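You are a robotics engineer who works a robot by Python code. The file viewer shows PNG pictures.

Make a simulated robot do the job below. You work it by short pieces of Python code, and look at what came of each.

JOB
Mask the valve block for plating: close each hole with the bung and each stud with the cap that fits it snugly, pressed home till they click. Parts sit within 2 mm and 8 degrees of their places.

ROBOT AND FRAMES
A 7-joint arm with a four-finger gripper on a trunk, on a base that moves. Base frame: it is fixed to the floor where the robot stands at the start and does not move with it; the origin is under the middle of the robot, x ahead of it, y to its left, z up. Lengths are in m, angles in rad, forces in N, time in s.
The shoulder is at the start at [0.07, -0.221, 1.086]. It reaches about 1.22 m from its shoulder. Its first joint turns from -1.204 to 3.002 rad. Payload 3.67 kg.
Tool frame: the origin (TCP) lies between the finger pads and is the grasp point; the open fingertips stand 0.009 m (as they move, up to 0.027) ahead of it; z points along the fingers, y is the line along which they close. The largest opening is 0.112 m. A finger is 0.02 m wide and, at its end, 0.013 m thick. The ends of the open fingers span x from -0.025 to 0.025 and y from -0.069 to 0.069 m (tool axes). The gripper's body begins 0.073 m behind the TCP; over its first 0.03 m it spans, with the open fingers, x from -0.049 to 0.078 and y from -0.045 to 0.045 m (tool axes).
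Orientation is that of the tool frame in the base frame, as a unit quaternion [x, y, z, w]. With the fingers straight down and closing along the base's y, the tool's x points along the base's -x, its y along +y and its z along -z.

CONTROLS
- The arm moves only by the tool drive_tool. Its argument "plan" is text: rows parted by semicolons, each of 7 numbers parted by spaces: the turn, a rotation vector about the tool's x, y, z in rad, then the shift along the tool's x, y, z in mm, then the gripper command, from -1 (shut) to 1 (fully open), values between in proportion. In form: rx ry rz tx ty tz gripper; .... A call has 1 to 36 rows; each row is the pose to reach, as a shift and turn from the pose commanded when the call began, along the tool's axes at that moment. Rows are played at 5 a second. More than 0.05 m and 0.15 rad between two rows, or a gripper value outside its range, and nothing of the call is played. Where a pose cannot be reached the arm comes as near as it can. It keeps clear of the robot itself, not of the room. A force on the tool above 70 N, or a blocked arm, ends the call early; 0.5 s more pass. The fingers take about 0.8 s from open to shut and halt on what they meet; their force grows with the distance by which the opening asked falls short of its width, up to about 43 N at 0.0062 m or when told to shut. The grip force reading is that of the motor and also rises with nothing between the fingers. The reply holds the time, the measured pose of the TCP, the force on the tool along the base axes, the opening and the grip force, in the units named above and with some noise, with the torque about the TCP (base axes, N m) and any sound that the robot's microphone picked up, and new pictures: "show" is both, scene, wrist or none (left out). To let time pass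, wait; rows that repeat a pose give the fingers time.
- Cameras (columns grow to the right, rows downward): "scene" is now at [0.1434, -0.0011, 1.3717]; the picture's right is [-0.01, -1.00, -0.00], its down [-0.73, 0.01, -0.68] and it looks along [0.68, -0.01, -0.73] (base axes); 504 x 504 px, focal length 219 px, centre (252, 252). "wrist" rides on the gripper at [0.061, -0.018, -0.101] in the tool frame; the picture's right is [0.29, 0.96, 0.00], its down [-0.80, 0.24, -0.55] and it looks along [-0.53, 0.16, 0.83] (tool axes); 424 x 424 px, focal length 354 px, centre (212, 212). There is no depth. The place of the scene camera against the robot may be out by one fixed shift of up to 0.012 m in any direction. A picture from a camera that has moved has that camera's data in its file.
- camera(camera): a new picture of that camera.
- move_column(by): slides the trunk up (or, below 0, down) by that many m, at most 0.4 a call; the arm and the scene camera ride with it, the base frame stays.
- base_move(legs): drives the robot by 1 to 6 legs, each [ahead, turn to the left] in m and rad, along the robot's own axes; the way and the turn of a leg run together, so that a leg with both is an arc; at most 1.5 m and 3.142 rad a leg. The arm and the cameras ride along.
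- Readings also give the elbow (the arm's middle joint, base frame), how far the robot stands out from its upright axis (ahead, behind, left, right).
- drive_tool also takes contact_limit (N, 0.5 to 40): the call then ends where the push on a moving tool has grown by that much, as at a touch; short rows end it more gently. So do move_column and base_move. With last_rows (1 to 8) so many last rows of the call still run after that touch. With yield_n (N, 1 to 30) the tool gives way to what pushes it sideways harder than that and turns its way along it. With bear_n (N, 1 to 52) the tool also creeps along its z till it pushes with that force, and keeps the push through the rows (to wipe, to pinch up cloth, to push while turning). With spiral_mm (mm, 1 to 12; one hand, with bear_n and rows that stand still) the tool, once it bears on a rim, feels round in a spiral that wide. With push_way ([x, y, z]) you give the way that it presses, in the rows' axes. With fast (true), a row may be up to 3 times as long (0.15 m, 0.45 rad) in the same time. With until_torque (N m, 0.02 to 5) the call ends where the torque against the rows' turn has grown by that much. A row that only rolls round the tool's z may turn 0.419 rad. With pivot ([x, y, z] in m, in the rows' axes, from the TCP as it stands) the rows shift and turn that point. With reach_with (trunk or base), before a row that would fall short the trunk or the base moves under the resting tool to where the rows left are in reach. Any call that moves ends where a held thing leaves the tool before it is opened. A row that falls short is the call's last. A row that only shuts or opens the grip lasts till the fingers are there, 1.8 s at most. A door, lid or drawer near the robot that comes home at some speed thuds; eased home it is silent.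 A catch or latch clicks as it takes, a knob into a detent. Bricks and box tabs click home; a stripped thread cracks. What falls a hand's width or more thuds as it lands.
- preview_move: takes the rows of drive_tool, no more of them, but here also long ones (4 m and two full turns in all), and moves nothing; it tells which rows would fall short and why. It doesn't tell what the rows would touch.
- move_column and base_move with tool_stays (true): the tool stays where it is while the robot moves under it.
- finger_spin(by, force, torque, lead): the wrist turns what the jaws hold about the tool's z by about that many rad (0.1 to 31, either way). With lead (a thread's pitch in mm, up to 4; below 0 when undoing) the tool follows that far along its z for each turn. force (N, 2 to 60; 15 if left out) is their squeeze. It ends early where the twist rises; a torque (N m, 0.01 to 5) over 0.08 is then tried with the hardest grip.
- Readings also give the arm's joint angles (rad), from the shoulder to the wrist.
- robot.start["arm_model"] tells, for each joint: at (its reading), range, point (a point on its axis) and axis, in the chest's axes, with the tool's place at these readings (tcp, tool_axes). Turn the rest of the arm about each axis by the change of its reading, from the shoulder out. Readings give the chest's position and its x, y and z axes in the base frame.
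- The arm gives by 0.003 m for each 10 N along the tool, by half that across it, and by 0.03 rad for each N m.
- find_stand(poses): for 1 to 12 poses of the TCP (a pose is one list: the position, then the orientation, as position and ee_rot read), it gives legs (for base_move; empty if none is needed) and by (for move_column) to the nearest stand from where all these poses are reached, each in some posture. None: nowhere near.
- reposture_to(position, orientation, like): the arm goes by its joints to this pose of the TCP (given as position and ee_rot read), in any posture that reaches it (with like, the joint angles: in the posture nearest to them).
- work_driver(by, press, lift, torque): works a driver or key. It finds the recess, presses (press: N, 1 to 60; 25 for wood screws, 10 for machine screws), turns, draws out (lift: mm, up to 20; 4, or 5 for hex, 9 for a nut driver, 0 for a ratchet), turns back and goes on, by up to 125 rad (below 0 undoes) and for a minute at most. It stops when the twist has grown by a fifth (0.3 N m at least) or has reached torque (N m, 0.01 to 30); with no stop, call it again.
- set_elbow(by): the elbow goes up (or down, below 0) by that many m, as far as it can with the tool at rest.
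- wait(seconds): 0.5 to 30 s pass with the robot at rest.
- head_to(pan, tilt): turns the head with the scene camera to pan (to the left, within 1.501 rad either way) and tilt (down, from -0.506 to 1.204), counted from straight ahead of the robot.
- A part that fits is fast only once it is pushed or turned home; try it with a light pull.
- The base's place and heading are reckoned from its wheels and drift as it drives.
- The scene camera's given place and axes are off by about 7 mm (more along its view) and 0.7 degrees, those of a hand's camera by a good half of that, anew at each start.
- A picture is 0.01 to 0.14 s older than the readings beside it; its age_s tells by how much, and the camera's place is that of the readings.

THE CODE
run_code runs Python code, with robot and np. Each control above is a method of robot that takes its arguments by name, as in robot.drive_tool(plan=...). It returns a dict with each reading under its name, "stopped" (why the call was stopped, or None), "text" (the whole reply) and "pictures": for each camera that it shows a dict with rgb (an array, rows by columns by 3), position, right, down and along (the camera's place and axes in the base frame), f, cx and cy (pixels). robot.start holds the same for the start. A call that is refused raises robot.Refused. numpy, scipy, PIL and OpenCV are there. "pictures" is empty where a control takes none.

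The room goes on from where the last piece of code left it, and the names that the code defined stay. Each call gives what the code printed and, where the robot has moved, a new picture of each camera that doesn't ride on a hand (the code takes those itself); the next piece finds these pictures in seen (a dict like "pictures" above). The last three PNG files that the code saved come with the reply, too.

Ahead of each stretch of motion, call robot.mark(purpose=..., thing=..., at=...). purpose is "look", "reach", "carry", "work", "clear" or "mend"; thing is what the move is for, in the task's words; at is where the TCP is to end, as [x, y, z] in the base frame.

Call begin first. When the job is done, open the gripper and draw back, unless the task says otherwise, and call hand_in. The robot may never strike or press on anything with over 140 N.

Request:
begin()

```text
The code runs in /workdir/runs/start0.
time: 0.0
position: [0.4916, 0.2065, 1.1413]
ee_rot: [0.0, 1.0, 0.001, 0.0]
wrist_force: [0.9, 0.3, 0.2]
torque: [-0.02, -0.01, 0.01]
width: 0.112
grasp_force: 0.1
joint angles: [2.915, -0.147, 0.815, 1.848, -0.077, -1.033, 0.862]
elbow: [0.2077, -0.1183, 1.5789]
trunk travel left (down, up): [-0.534, 0.306]
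robot x, y, heading: [0.0035, -0.0016, 0.009]
stands out: [0.558, 0.28, 0.3, 0.3]
chest position: [-0.0002, -0.0014, 1.0852]
chest axes: [[1.0, 0.0, -0.0001], [0.0, 1.0, 0.0001], [0.0001, -0.0001, 1.0]]
head pan, tilt: [-0.01, 0.824]
at 0 s; pictures: scene
```

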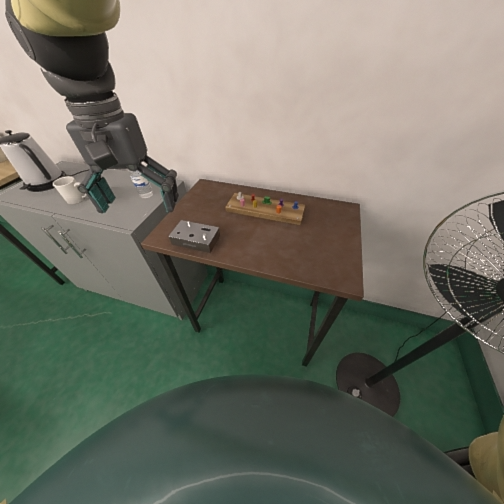

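```python
from PIL import Image
import cv2
print(robot.start.keys())
print(robot.start["arm_model"])
s=robot.camera(camera="scene"); w=robot.camera(camera="wrist")
S=s["pictures"]["scene"]; W=w["pictures"]["wrist"]
for P in (S,W): print({k:v for k,v in P.items() if k!='rgb'})
Image.fromarray(S['rgb']).crop((140,160,380,310)).resize((1440,900),Image.LANCZOS).save('s0.png')
Image.fromarray(W['rgb']).resize((848,848),Image.LANCZOS).save('w0.png')
print(s['text'])
```

```text
dict_keys(['stopped', 'text', 'time', 'position', 'ee_rot', 'wrist_force', 'torque', 'width', 'grasp_force', 'joint angles', 'elbow', 'trunk travel left (down, up)', 'robot x, y, heading', 'stands out', 'chest position', 'chest axes', 'head pan, tilt', 'pictures', 'arm_model'])
{'at': [2.91505, -0.14591, 0.81559, 1.849, -0.07732, -1.03306, 0.86272], 'range': [[-1.15192, 2.96706], [-0.40143, 2.56563], [-2.56563, 2.56563], [0.03491, 2.51327], [-2.86234, 2.86234], [-2.00713, 2.00713], [-3.00197, 3.00197]], 'point': [[0.0699, -0.1361, 0.0001], [0.0699, -0.2214, 0.0001], [0.1045, -0.1987, 0.1505], [0.2089, -0.1194, 0.492], [0.309, -0.0068, 0.4447], [0.4912, 0.2063, 0.2776], [0.4912, 0.2063, 0.2226]], 'axis': [[0.0, -1.0, 0.0001], [0.9745, 0.0, -0.2245], [0.2221, 0.1455, 0.9641], [-0.732, 0.6781, 0.0663], [0.5583, 0.6527, -0.512], [0.76, -0.65, 0.0001], [0.0002, 0.0001, -1.0]], 'slides': [False, False, False, False, False, False, False], 'tcp': [0.4913, 0.2063, 0.0561], 'tool_axes': [[-1.0, -0.0005, -0.0002], [-0.0005, 1.0, 0.0001], [0.0002, 0.0001, -1.0]]}
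{'position': array([ 1.4340e-01, -1.1000e-03,  1.3717e+00]), 'right': array([-1.110e-02, -9.999e-01, -1.000e-04]), 'down': array([-0.7339,  0.0082, -0.6792]), 'along': array([ 0.6792, -0.0075, -0.734 ]), 'f': 219.3, 'cx': 252.0, 'cy': 252.0, 'age_s': 0.031}
{'position': array([0.4294, 0.1874, 1.241 ]), 'right': array([-2.889e-01,  9.574e-01, -9.000e-04]), 'down': array([0.7971, 0.2411, 0.5535]), 'along': array([ 0.5302,  0.1592, -0.8328]), 'f': 354.5, 'cx': 212.0, 'cy': 212.0, 'age_s': 0.025}
taken
at 0 s; pictures: s0.png, w0.png
```

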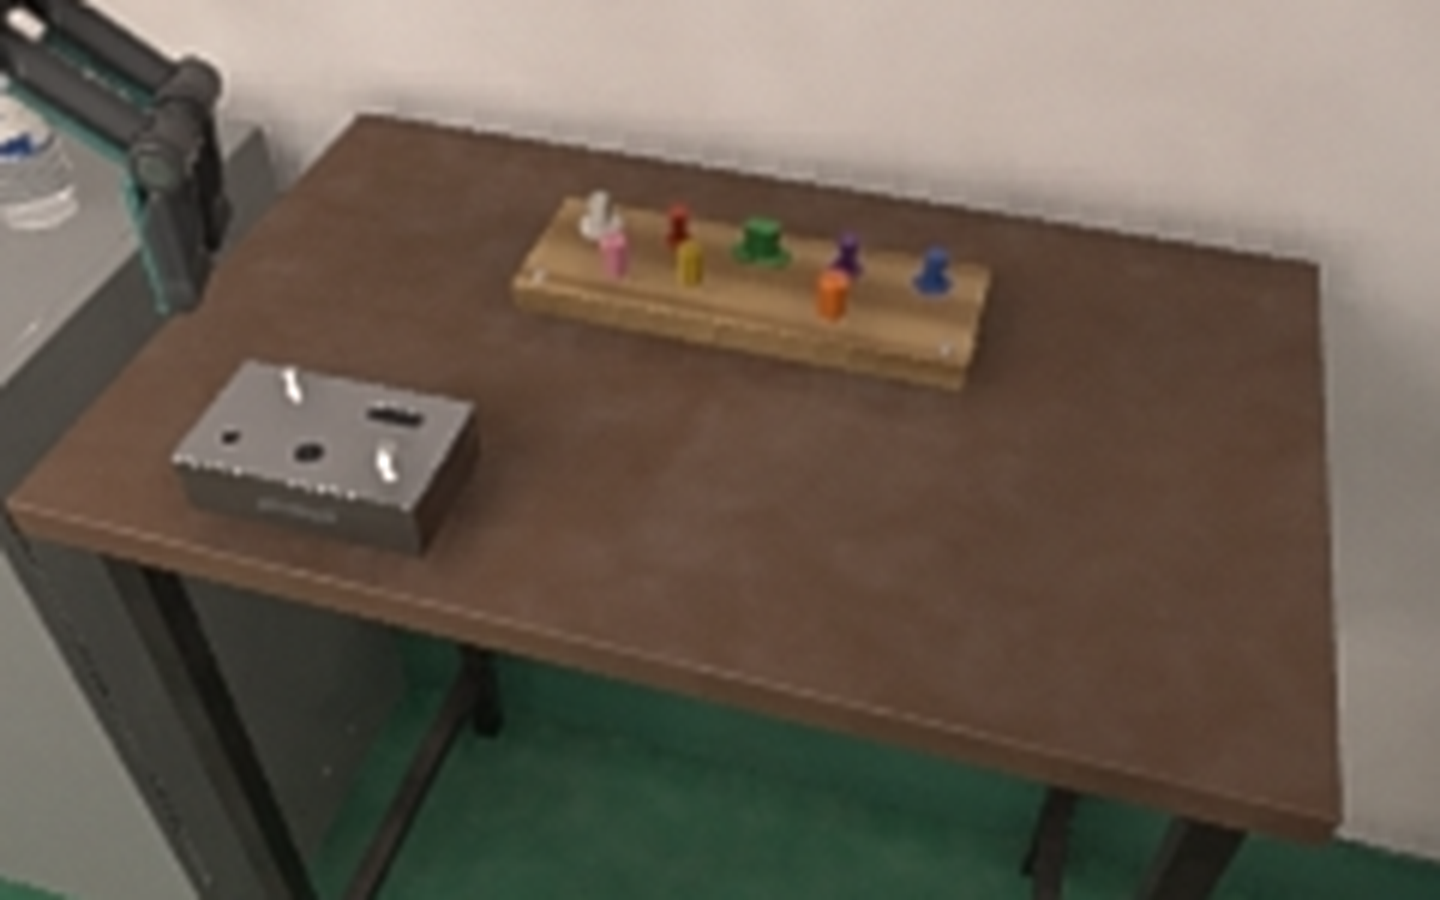

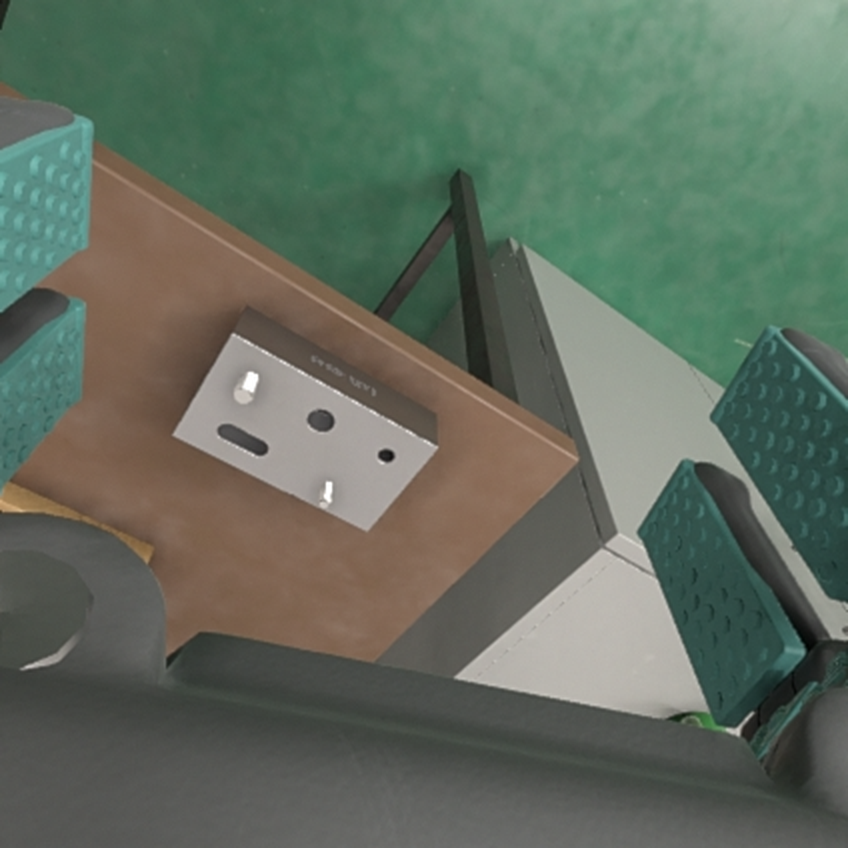

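```python
from scipy.spatial.transform import Rotation as Rot
from scipy.optimize import least_squares
np.set_printoptions(precision=4,suppress=True,linewidth=160)
def shot(cam,n=8):
    rs=[robot.camera(camera=cam) for _ in range(n)]
    Ps=[r["pictures"][cam] for r in rs]
    P=dict(Ps[-1]); P['rgb']=np.mean([p['rgb'].astype(np.float32) for p in Ps],0)
    for k in ('position','right','down','along'): P[k]=np.mean([np.array(p[k]) for p in Ps],0)
    P['sd']=np.std([np.array(p['position']) for p in Ps],0)
    P['r']={k:v for k,v in rs[-1].items() if k!='pictures'}
    return P
def ray(P,uv):
    d=P['along']+P['right']*(uv[0]-P['cx'])/P['f']+P['down']*(uv[1]-P['cy'])/P['f']
    return np.array(P['position']),d/np.linalg.norm(d)
def onz(P,uv,z):
    o,d=ray(P,uv); return o+d*(z-o[2])/d[2]
def proj(P,X):
    v=np.array(X)-P['position']; z=v@P['along']
    return np.stack([P['cx']+P['f']*(v@P['right'])/z,P['cy']+P['f']*(v@P['down'])/z],-1)
def tri(obs):
    A=np.zeros((3,3));b=np.zeros(3)
    for P,uv in obs:
        o,d=ray(P,uv);M=np.eye(3)-np.outer(d,d);A+=M;b+=M@o
    X=np.linalg.solve(A,b)
    return X,[proj(P,X)-uv for P,uv in obs]
def crop(P,box,k,name=None,gain=1.0,gamma=1.0):
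    a=np.clip(P['rgb']*gain,0,255)
    a=255*(a/255)**gamma
    im=Image.fromarray(a.astype(np.uint8)).crop(box)
    im=im.resize((int(im.width*k),int(im.height*k)),Image.BICUBIC)
    if name: im.save(name)
    return im
S0=shot('scene',12); W0=shot('wrist',12)
print(S0['sd'],W0['sd'],W0['r'])
crop(S0,(160,210,230,260),16,'a.png'); crop(S0,(220,180,310,230),16,'b.png'); crop(W0,(80,145,230,275),8,'c.png')
```

```text
[0. 0. 0.] [0. 0. 0.] {'stopped': None, 'text': 'taken', 'taken': ''}
at 0 s; pictures: a.png, b.png, c.png
```

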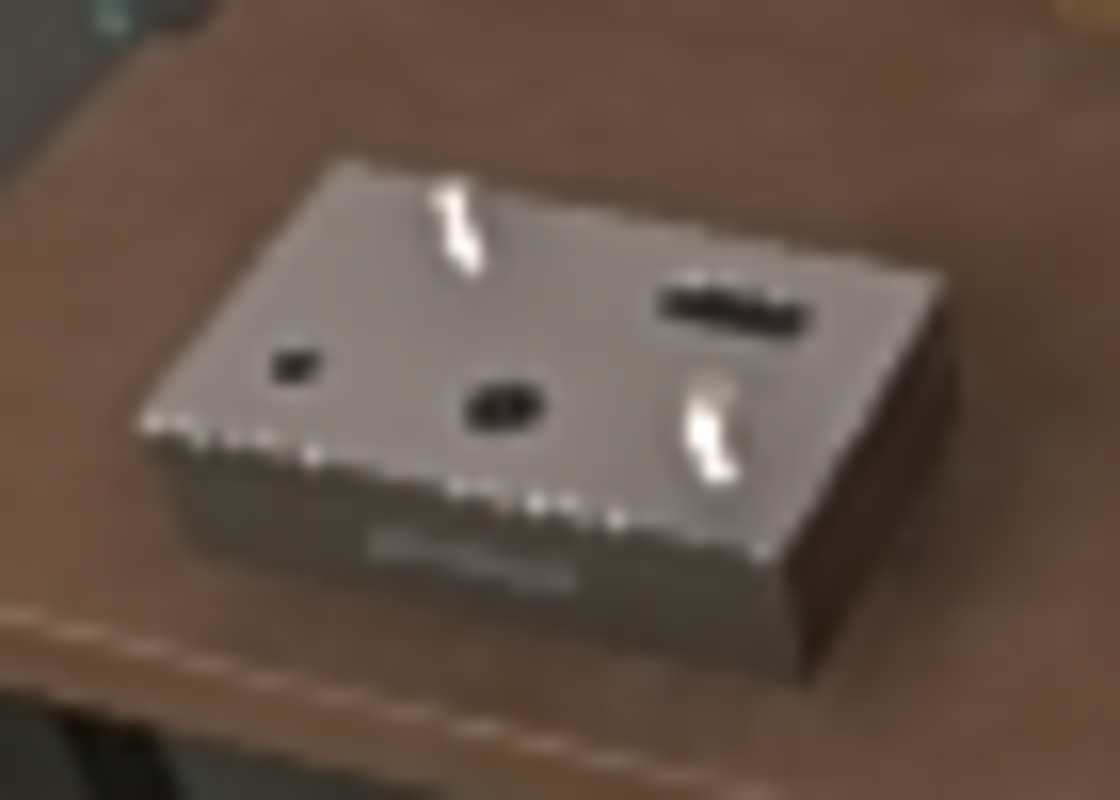

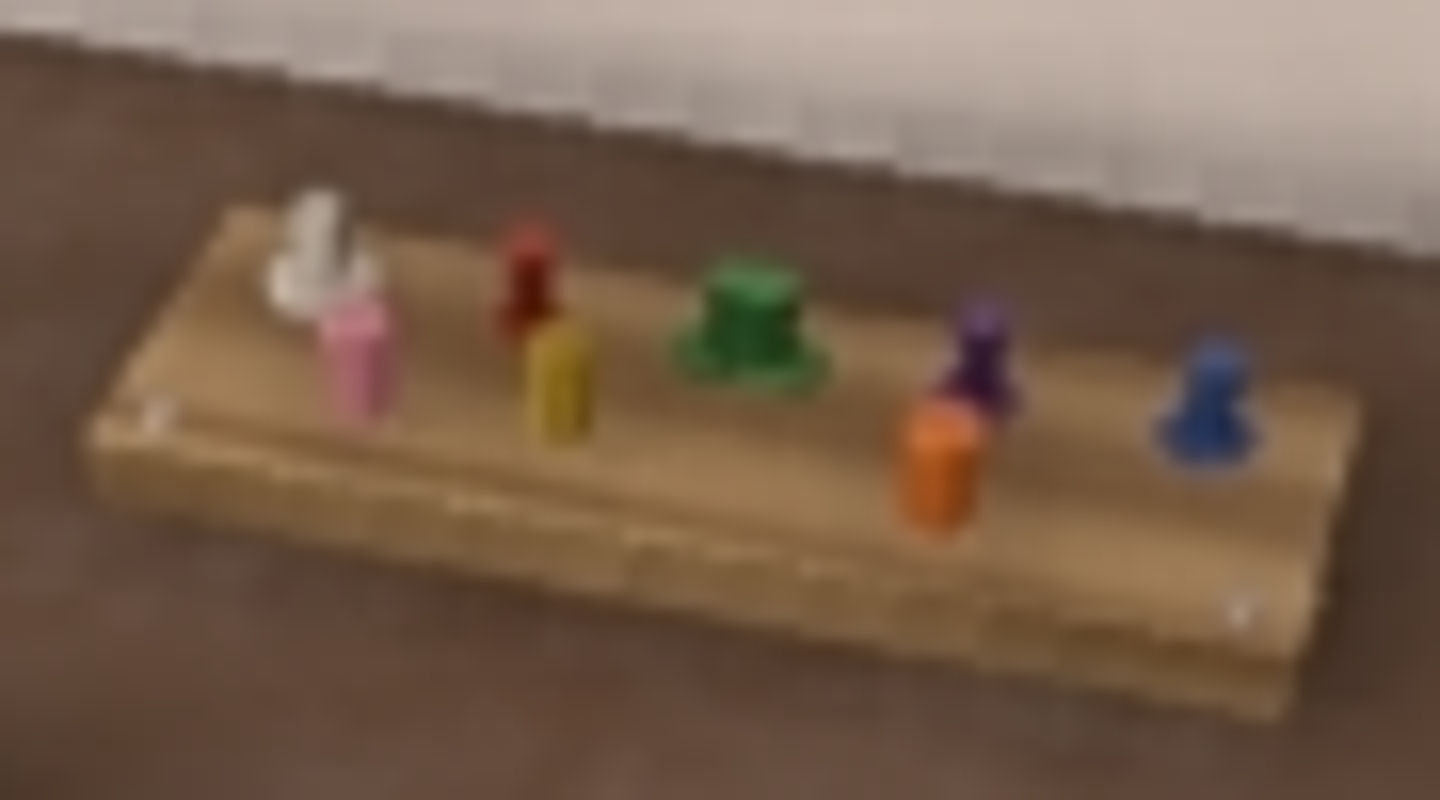

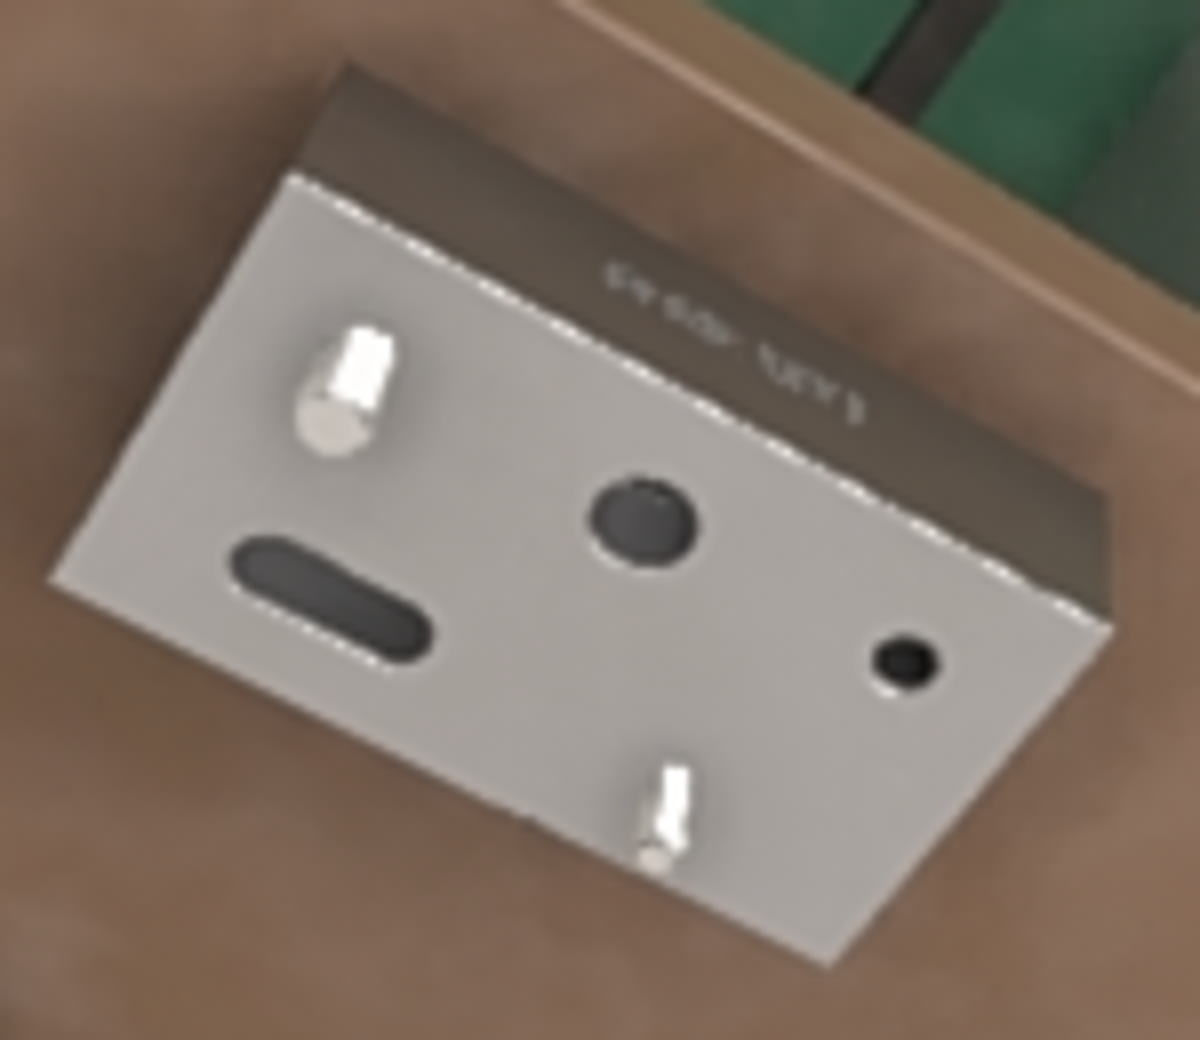

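```python
def c2(box,k,xy): return np.array(box[:2])+np.array(xy)/k
sa=lambda xy:c2((160,210),16,xy); wc=lambda xy:c2((80,145),8,xy); sb=lambda xy:c2((220,180),16,xy)
pts={'NL':((133,427),(1117,628)),'NR':((778,560),(290,170)),'FR':((948,275),(47,580)),'FL':((338,158),(829,969)),
'hs':((295,367),(905,662)),'hb':((505,408),(643,523)),'slot':((735,312),(331,600)),'NRb':((808,688),(349,60)),'NLb':((195,552),(1106,494))}
T0={}
for k,(a,b) in pts.items():
    X,e=tri([(S0,sa(a)),(W0,wc(b))]);T0[k]=X;print(k,X,e)
X,e=tri([(S0,(140+5/6,160+497/6)),(W0,(578/2,457/2))]);print('table corner',X,e)
X,e=tri([(S0,(197,331)),(W0,(460/2,172/2))]);print('foot',X,e)
for a,b in (('NL','NR'),('FL','FR'),('NL','FL'),('NR','FR')): print(a,b,np.linalg.norm(T0[a]-T0[b]),T0[b]-T0[a])
```

```text
NL [0.6807 0.2726 0.8692] [array([-0.1134,  0.0969]), array([-0.3777,  0.1942])]
NR [0.6372 0.1331 0.8712] [array([-0.2535,  0.3089]), array([-0.9561,  0.6539])]
FR [0.7197 0.1066 0.8734] [array([-0.3281,  0.5584]), array([-1.3941,  1.2292])]
FL [0.76   0.2451 0.8757] [array([-0.1648,  0.2185]), array([-0.584 ,  0.4591])]
hs [0.6947 0.2411 0.8728] [array([-0.1333,  0.1396]), array([-0.4607,  0.2871])]
hb [0.6811 0.1949 0.8727] [array([-0.2132,  0.2442]), array([-0.7503,  0.5108])]
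slot [0.7094 0.1507 0.8735] [array([-0.2025,  0.3055]), array([-0.8033,  0.6616])]
NRb [0.6379 0.133  0.8321] [array([-0.3732,  0.4087]), array([-1.2892,  0.8136])]
NLb [0.6799 0.2702 0.8322] [array([-0.3368,  0.239 ]), array([-0.9612,  0.438 ])]
table corner [0.6776 0.3725 0.8446] [array([-0.2317,  0.0803]), array([-0.6066,  0.1165])]
foot [0.6901 0.3229 0.0886] [array([-0.1997,  0.1237]), array([-0.4426,  0.1719])]
NL NR 0.14616244181012583 [-0.0435 -0.1395  0.0021]
FL FR 0.14422154780459415 [-0.0403 -0.1385 -0.0023]
NL FL 0.08416478971905876 [ 0.0793 -0.0275  0.0066]
NR FR 0.08663007727790846 [ 0.0825 -0.0264  0.0022]
at 0 s; pictures: none, as the robot has not moved
```

```python
rk={'white':(322,285),'red':(527,325),'green':(750,355),'purple':(975,400),'blue':(1208,437),'pink':(362,408),'yellow':(563,430),'orange':(937,515),
'cNL':(85,430),'cNR':(1303,650),'cFR':(1362,395),'cFL':(232,205)}
R0={k:onz(S0,sb(v),0.855) for k,v in rk.items()}
for k,v in R0.items(): print(k,v)
print(onz(S0,sb((1285,720)),0.832),onz(S0,sb((100,495)),0.832))
for uv in [(140+360/6,160+113/6),(140+1320/6,160+262/6),(140+1338/6,160+820/6),(140+5/6,160+497/6)]: print('table',onz(S0,uv,0.835))
def Rdown(yaw): # tool pointing down, tool y along base y turned by yaw
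    return Rot.from_euler('z',yaw)*Rot.from_quat([0,1,0,0])
for yawd in (-17,-107,73,163):
    q=list(Rdown(np.radians(yawd)).as_quat())
    poses=[list(R0[k]+[0,0,dz])+q for k in ('white','blue','orange') for dz in (0.02,0.12)]+[list(T0[k]+[0,0,dz])+q for k in ('hs','slot') for dz in (0.02,0.12)]
    r=robot.find_stand(poses=[[float(x) for x in p] for p in poses]);print(yawd,r['text'])
```

```text
white [0.9293 0.0396 0.855 ]
red [ 0.9106 -0.0134  0.855 ]
green [ 0.8967 -0.0699  0.855 ]
purple [ 0.8766 -0.1251  0.855 ]
blue [ 0.8604 -0.1811  0.855 ]
pink [0.8749 0.0282 0.855 ]
yellow [ 0.8651 -0.0217  0.855 ]
orange [ 0.8296 -0.1112  0.855 ]
cNL [0.8665 0.0967 0.855 ]
cNR [ 0.7776 -0.191   0.855 ]
cFR [ 0.8776 -0.2223  0.855 ]
cFL [0.9674 0.0647 0.855 ]
[ 0.7799 -0.191   0.832 ] [0.8709 0.0953 0.832 ]
table [1.1237 0.2389 0.835 ]
table [ 0.9107 -0.4619  0.835 ]
table [ 0.4658 -0.316   0.835 ]
table [0.6877 0.3785 0.835 ]
-17 legs: [[0.0, 1.107], [0.1677, 0.0], [0.0, -1.107]]
by: 0.0
-107 legs: [[0.0, 0.785], [0.1061, 0.0], [0.0, -0.785]]
by: 0.0
73 legs: [[0.0, 0.785], [0.1061, 0.0], [0.0, -0.785]]
by: 0.0
163 legs: [[0.0, 0.785], [0.1061, 0.0], [0.0, -0.785]]
by: 0.0
at 0 s; pictures: scene
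```

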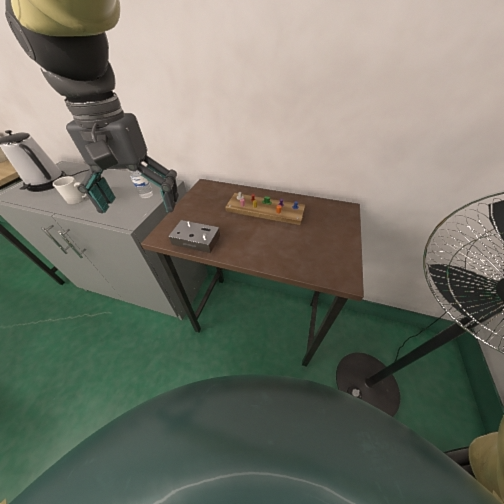

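```python
st=robot.start
Rt=Rot.from_quat(st['ee_rot']);pt=np.array(st['position'])
CT={'position':Rt.inv().apply(W0['position']-pt),**{k:Rt.inv().apply(W0[k]) for k in('right','down','along')},'f':W0['f'],'cx':212.,'cy':212.}
print(CT)
def ony(P,uv,y):
    o,d=ray(P,uv); return o+d*(y-o[1])/d[1]
for uv in [(92,122),(88,246),(84,302),(81,397)]: print('L',ony(CT,np.array(uv)/2,-0.056))
for uv in [(772,328),(711,418),(686,461),(640,532),(722,724),(800,655)]: print('R',ony(CT,np.array(uv)/2,0.056))
AM=st['arm_model']
def fk(q):
    R=np.eye(3);t=np.zeros(3);pts=[]
    for i in range(7):
        a=np.array(AM['axis'][i]);a/=np.linalg.norm(a);p=np.array(AM['point'][i])
        pts.append(R@p+t)
        Ri=Rot.from_rotvec(a*(q[i]-AM['at'][i])).as_matrix()
        t=R@(p-Ri@p)+t;R=R@Ri
    return R@np.array(AM['tcp'])+t,R@np.array(AM['tool_axes']).T,pts
def rows_to(p0,R0_,wps):
    out=[]
    for p,R,g in wps:
        rv=(R0_.inv()*R).as_rotvec();d=R0_.inv().apply(np.array(p)-p0)*1000
        out.append(' '.join('%.5f'%x for x in rv)+' '+' '.join('%.3f'%x for x in d)+' %.4f'%g)
    return '; '.join(out)
for yawd in (-17,-107,73):
  for k in ('white','red','green','blue'):
    r=robot.preview_move(plan=rows_to(pt,Rt,[(R0[k]+[0,0,0.12],Rdown(np.radians(yawd)),1),(R0[k]+[0,0,0.03],Rdown(np.radians(yawd)),1)]))
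    print(yawd,k,r['text'])
crop(S0,(60,90,200,230),7,'a.png',gamma=0.7)
```

```text
{'position': array([ 0.0622, -0.0189, -0.0997]), 'right': array([0.2889, 0.9574, 0.0028]), 'down': array([-0.7971,  0.2422, -0.553 ]), 'along': array([-0.5302,  0.1575,  0.8331]), 'f': 354.5, 'cx': 212.0, 'cy': 212.0}
L [ 0.0315 -0.056   0.0008]
L [ 0.0137 -0.056   0.0011]
L [ 0.0047 -0.056   0.0004]
L [-0.0132 -0.056   0.0007]
R [0.0269 0.056  0.0148]
R [0.0061 0.056  0.016 ]
R [-0.0043  0.056   0.0154]
R [-0.0246  0.056   0.0158]
R [-0.0222  0.056  -0.0319]
R [-0.0019  0.056  -0.0339]
-17 white every row is in reach
-17 red every row is in reach
-17 green every row is in reach
-17 blue every row is in reach
-107 white every row is in reach
-107 red every row is in reach
-107 green every row is in reach
-107 blue every row is in reach
73 white every row is in reach
73 red every row is in reach
73 green every row is in reach
73 blue every row is in reach
at 0 s; pictures: scene, a.png
```

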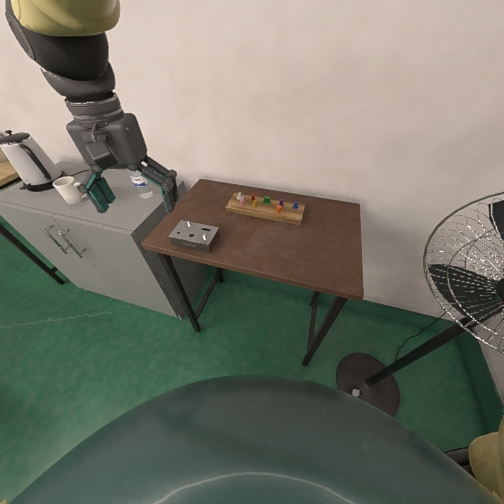

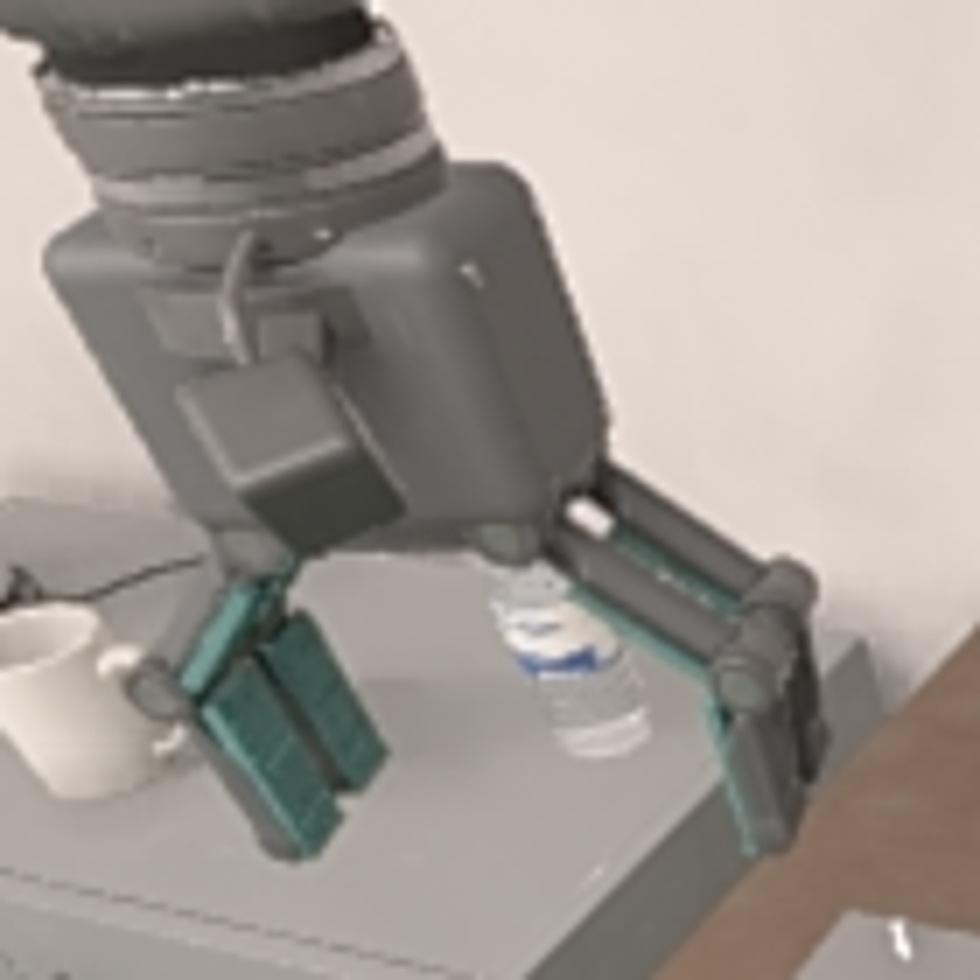

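```python
from scipy.interpolate import PchipInterpolator, CubicSpline
class St: pass
C=St(); C.p=np.array([0.4912,0.2057,1.1410]); C.R=Rdown(0); C.g=1.0; C.yaw=0.0
LOG=[]
def gw(wd): return wd/0.056-1
def show(r):
    LOG.append({k:v for k,v in r.items() if k!='pictures'})
    print('\n'.join(l for l in r['text'].split('\n') if not l.startswith(('stands out','chest axes','head pan','robot x','trunk travel'))))
def path(wps,v=0.16,w=0.55,nmin=3,blend=0.03):
    # wps: (pos,yaw,g); polyline with rounded corners, eased in time
    K=np.array([[*C.p,C.yaw,C.g]]+[[*p,y,g] for p,y,g in wps])
    D=[K[0]]
    for i in range(1,len(K)-1):
        a,b,c=K[i-1],K[i],K[i+1]
        la,lc=np.linalg.norm((b-a)[:3]),np.linalg.norm((c-b)[:3])
        A=b+(a-b)*min(0.5,blend/la);B=b+(c-b)*min(0.5,2*blend/lc) if lc>la else b+(c-b)*min(0.5,blend/lc)
        if lc<=la: A=b+(a-b)*min(0.5,2*blend/la)
        for t in np.linspace(0,1,20): D.append((1-t)**2*A+2*t*(1-t)*b+t*t*B)
    D.append(K[-1]);D=np.array(D);dD=np.diff(D,axis=0)
    dt=np.maximum(np.linalg.norm(dD[:,:3],axis=1)/v,np.abs(dD[:,3])/w)+1e-9
    s=np.r_[0,np.cumsum(dt)];Tt=s[-1];ta=min(0.6,max(Tt,0.3))
    n=max(nmin,int(np.ceil((Tt+ta)*5)))
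    tt=np.linspace(0,n/5,n*20+1);vel=np.clip(np.minimum(tt,n/5-tt)/ta,0,1);ss=np.r_[0,np.cumsum((vel[1:]+vel[:-1])/2)];ss=ss/ss[-1]*Tt
    Q=np.stack([np.interp(ss[20::20],s,D[:,j]) for j in range(5)],1)
    return Q
def play(Q,**kw):
    plan=rows_to(C.p,C.R,[(q[:3],Rdown(q[3]),float(np.clip(q[4],-1,1))) for q in Q])
    r=robot.drive_tool(plan=plan,**kw)
    C.p=np.array(Q[-1][:3]);C.yaw=Q[-1][3];C.R=Rdown(C.yaw);C.g=Q[-1][4]
    show(r);print('cmd',C.p,np.degrees(C.yaw),'stopped',r['stopped'],'rot err',(Rot.from_quat(r['ee_rot'])*C.R.inv()).as_rotvec())
    return r
def prev(Q): print(robot.preview_move(plan=rows_to(C.p,C.R,[(q[:3],Rdown(q[3]),float(np.clip(q[4],-1,1))) for q in Q]))['text'])
rad=np.radians
prev(path([([0.655,0.105,1.01],rad(45),1),([0.88,-0.09,0.98],rad(73),1),([0.897,-0.07,0.89],rad(73),1)]))
prev(path([([0.695,0.241,0.99],rad(73),1),([0.695,0.241,0.90],rad(73),1)]))
robot.mark(purpose="reach",thing="green oblong bung",at=[0.897,-0.07,0.89])
r=play(path([([0.655,0.105,1.01],rad(45),1)]))
W1=shot('wrist');W1['r']=LOG[-1];crop(W1,(0,0,424,424),3,'a.png');print({k:W1[k] for k in('position','right','down','along','sd')})
```

```text
every row is in reach
every row is in reach
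time: 2.7
position: [0.6559, 0.1068, 1.0095]
ee_rot: [-0.381, 0.924, 0.0, 0.0]
wrist_force: [-0.2, 0.1, 0.0]
torque: [-0.04, 0.0, 0.01]
width: 0.112
grasp_force: 0.0
joint angles: [2.478, 0.059, 0.763, 1.78, -0.592, -0.967, 0.204]
elbow: [0.408, -0.2284, 1.4804]
joints allow a turn about the tool's z of: [1.745, -3.665]
chest position: [-0.0002, -0.0014, 1.0853]
cmd [0.655 0.105 1.01 ] 45.0 stopped None rot err [ 0.      0.     -0.0032]
{'position': array([0.6244, 0.0492, 1.111 ]), 'right': array([-0.88  ,  0.4751, -0.0004]), 'down': array([0.3952, 0.7325, 0.5542]), 'along': array([ 0.2636,  0.4876, -0.8323]), 'sd': array([0., 0., 0.])}
at 3 s; pictures: scene, a.png
```

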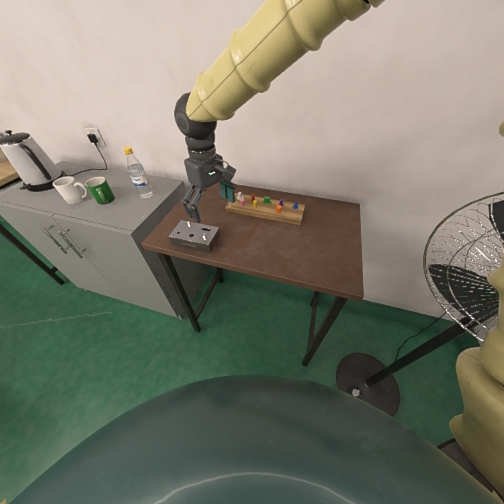

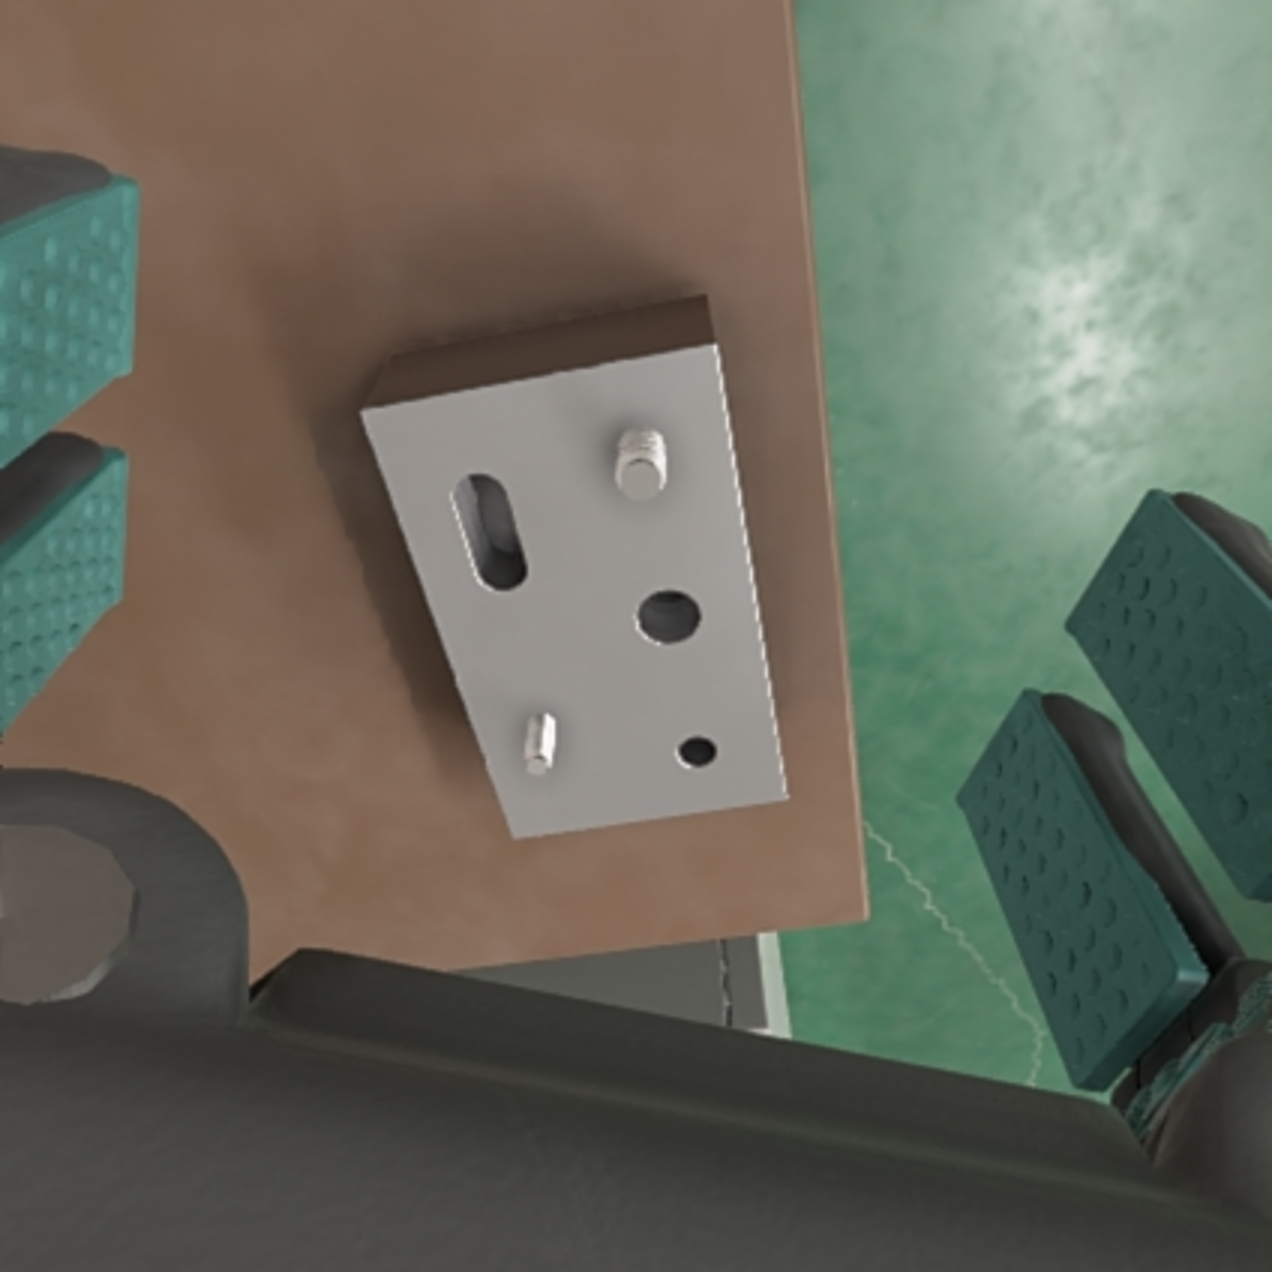

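```python
print(C.p+C.R.apply([0.061,-0.018,-0.101]),W1['position'])
crop(W1,(110,90,270,290),7,'a.png')
crop(W1,(140,130,250,225),12,'b.png')
crop(W1,(160,220,270,285),12,'c.png')
```

```text
[0.6246 0.0491 1.111 ] [0.6244 0.0492 1.111 ]
at 3 s; pictures: a.png, b.png, c.png
```

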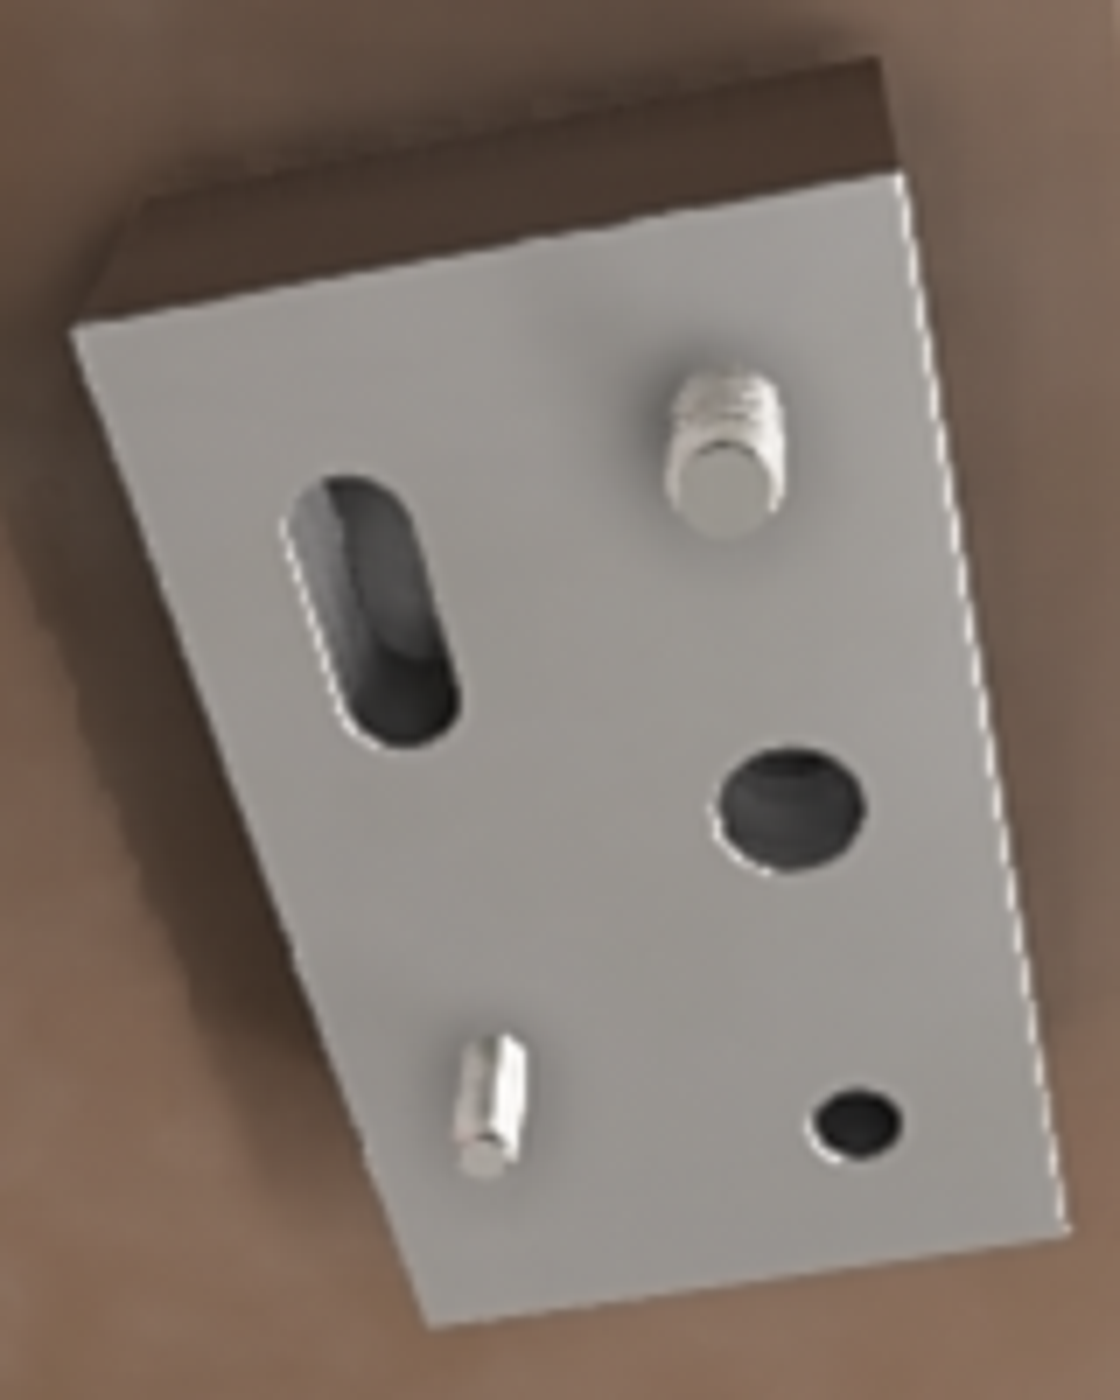

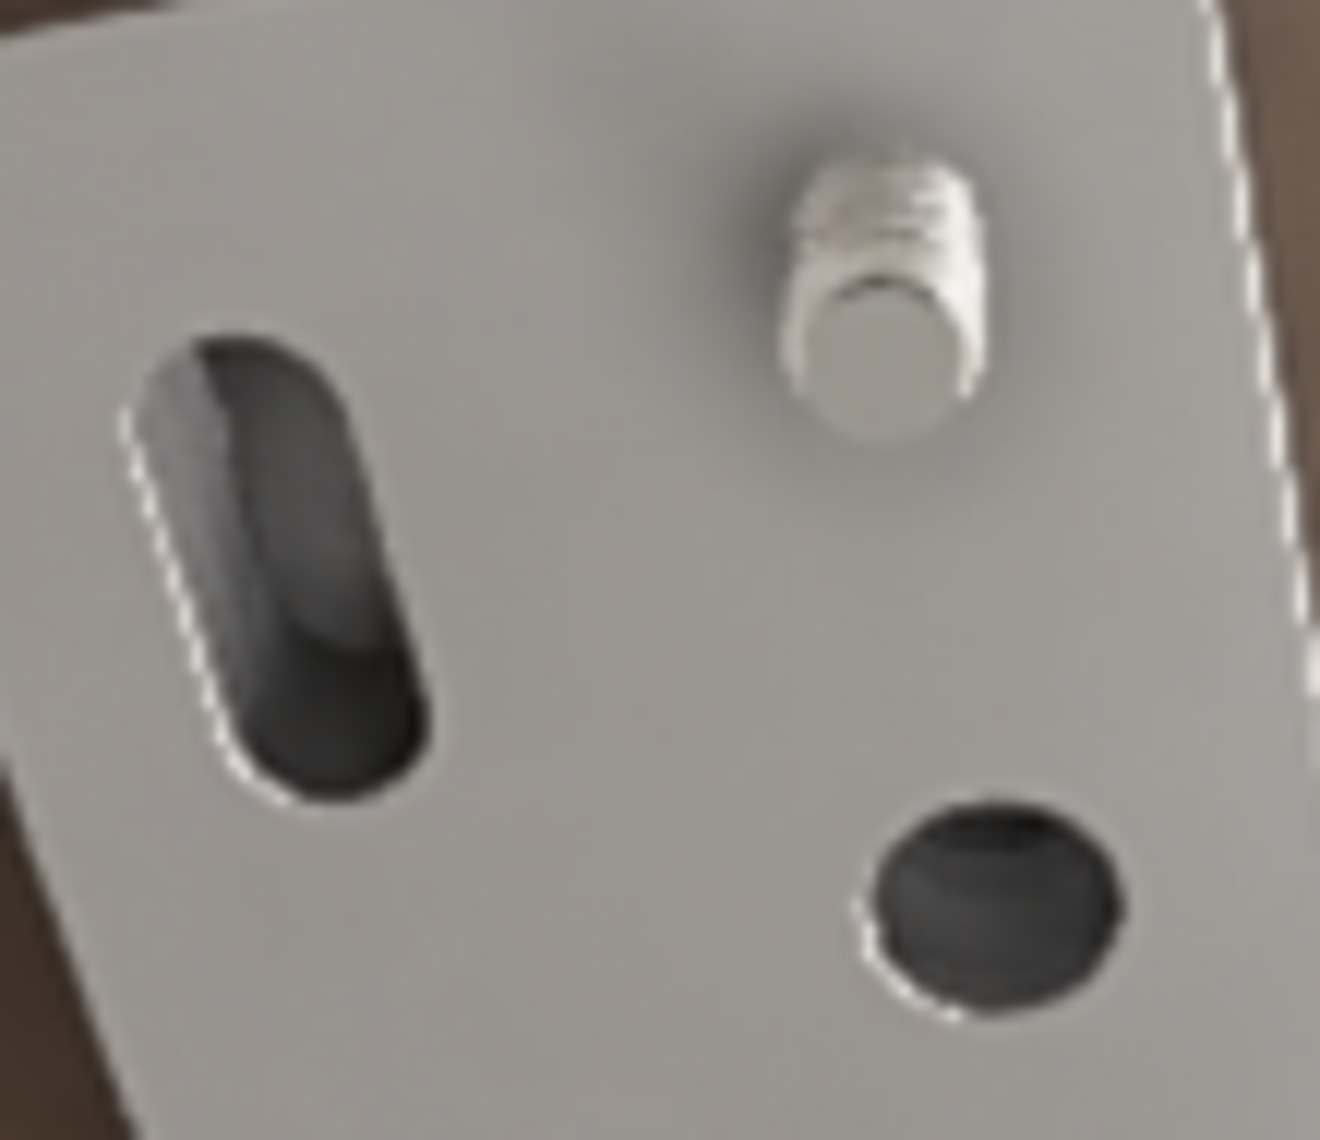

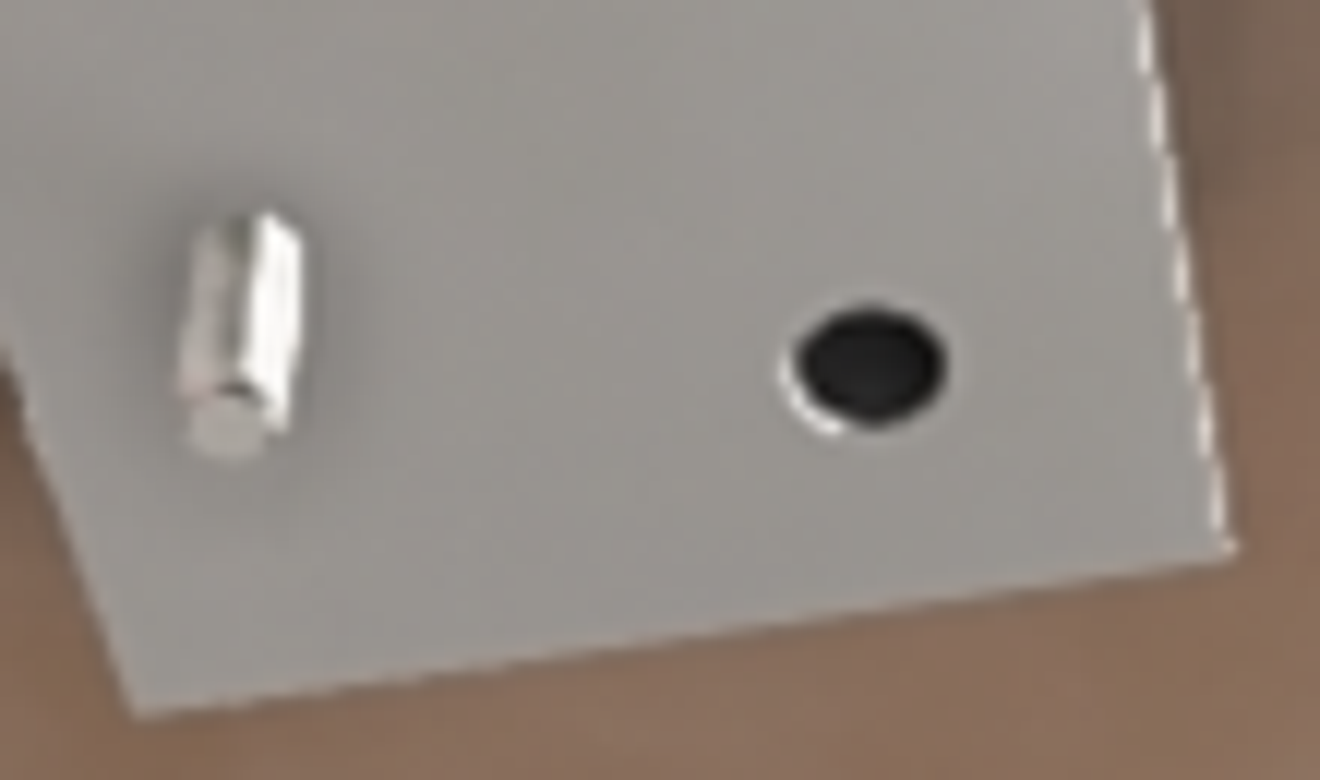

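```python
a1=lambda xy:c2((110,90),7,xy); b1=lambda xy:c2((140,130),12,xy); c1=lambda xy:c2((160,220),12,xy)
OBS=[]  # (name, pic, uv)
V={'W0':W0,'W1':W1}
for k,uv in {'NL':wc((1117,628)),'NR':wc((290,170)),'FR':wc((47,580)),'FL':wc((829,969)),'hs':wc((905,662)),'hb':wc((643,523)),'slot':wc((331,600)),'NRb':wc((349,60)),'sB':wc((333,426)),'sS':wc((654,858))}.items(): OBS.append((k,'W0',uv))
for k,uv in {'NL':c1((1241,555)),'NR':a1((904,168)),'FR':a1((69,329)),'FL':c1((136,721)),'hs':c1((871,367)),'hb':b1((997,908)),'slot':b1((281,570)),'NRb':a1((877,56)),'sB':b1((881,365)),'sS':c1((229,428))}.items(): OBS.append((k,'W1',uv))
T1={}
for k in dict.fromkeys(o[0] for o in OBS):
    X,e=tri([(V[v],uv) for n,v,uv in OBS if n==k]);T1[k]=X;print(k,X,np.round(e,2).tolist())
def wid(P,a,b,X):
    o,d1=ray(P,a);o,d2=ray(P,b);return 2*np.sin(np.arccos(d1@d2)/2)*np.linalg.norm(X-o)*1000
print('hs',wid(W1,c1((795,367)),c1((947,367)),T1['hs']),'hb',wid(W1,b1((870,908)),b1((1124,908)),T1['hb']))
print('sB',wid(W1,b1((783,330)),b1((985,335)),T1['sB']-[0,0,.003]),'sS',wid(W1,c1((180,345)),c1((301,360)),T1['sS']-[0,0,.006]))
print('slot',onz(W1,b1((228,333)),0.874),onz(W1,b1((340,804)),0.874),onz(W1,b1((172,585)),0.874),onz(W1,b1((386,550)),0.874))
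r=play(path([([0.872,-0.105,0.985],rad(73),1)]))
W2=shot('wrist');W2['r']=LOG[-1];V['W2']=W2;crop(W2,(0,0,424,424),3,'a.png');print(C.p+C.R.apply([0.061,-0.018,-0.101]),W2['position'])
```

```text
NL [0.6907 0.2767 0.8555] [[0.16, 0.78], [0.45, -0.97]]
NR [0.6464 0.1322 0.8543] [[0.4, 0.73], [0.4, -1.27]]
FR [0.7335 0.1047 0.8546] [[0.39, 1.0], [0.59, -1.74]]
FL [0.7774 0.2492 0.8568] [[0.07, 0.79], [0.54, -1.02]]
hs [0.7077 0.2448 0.8558] [[0.2, 0.94], [0.57, -1.23]]
hb [0.6929 0.1966 0.8557] [[0.25, 0.85], [0.51, -1.2]]
slot [0.7236 0.1501 0.8546] [[0.22, 0.72], [0.44, -1.1]]
NRb [0.6471 0.1324 0.8121] [[0.32, 0.57], [0.28, -0.95]]
sB [0.676  0.1475 0.8748] [[0.31, 0.77], [0.46, -1.26]]
sS [0.7441 0.212  0.8766] [[0.13, 0.9], [0.62, -1.24]]
hs 11.757679799269056 hb 18.041225407607
sB 12.381516711173772 sS 8.88911641221961
slot [0.7109 0.1279 0.874 ] [0.7228 0.1595 0.874 ] [0.7235 0.1408 0.874 ] [0.7103 0.1451 0.874 ]
time: 5.8
position: [0.8739, -0.1047, 0.9835]
ee_rot: [-0.596, 0.803, 0.003, 0.0]
wrist_force: [1.4, 0.0, 0.5]
torque: [0.03, 0.03, -0.02]
width: 0.112
grasp_force: 0.1
joint angles: [2.203, 0.307, 0.717, 1.37, -0.792, -1.192, -0.641]
elbow: [0.4932, -0.3564, 1.3593]
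joints allow a turn about the tool's z of: [4.189, -2.443]
chest position: [-0.0001, -0.0016, 1.0851]
cmd [ 0.872 -0.105  0.985] 73.0 stopped None rot err [0.0048 0.0036 0.0029]
[ 0.8714 -0.1686  1.086 ] [ 0.8728 -0.1693  1.0841]
at 6 s; pictures: scene, a.png
```

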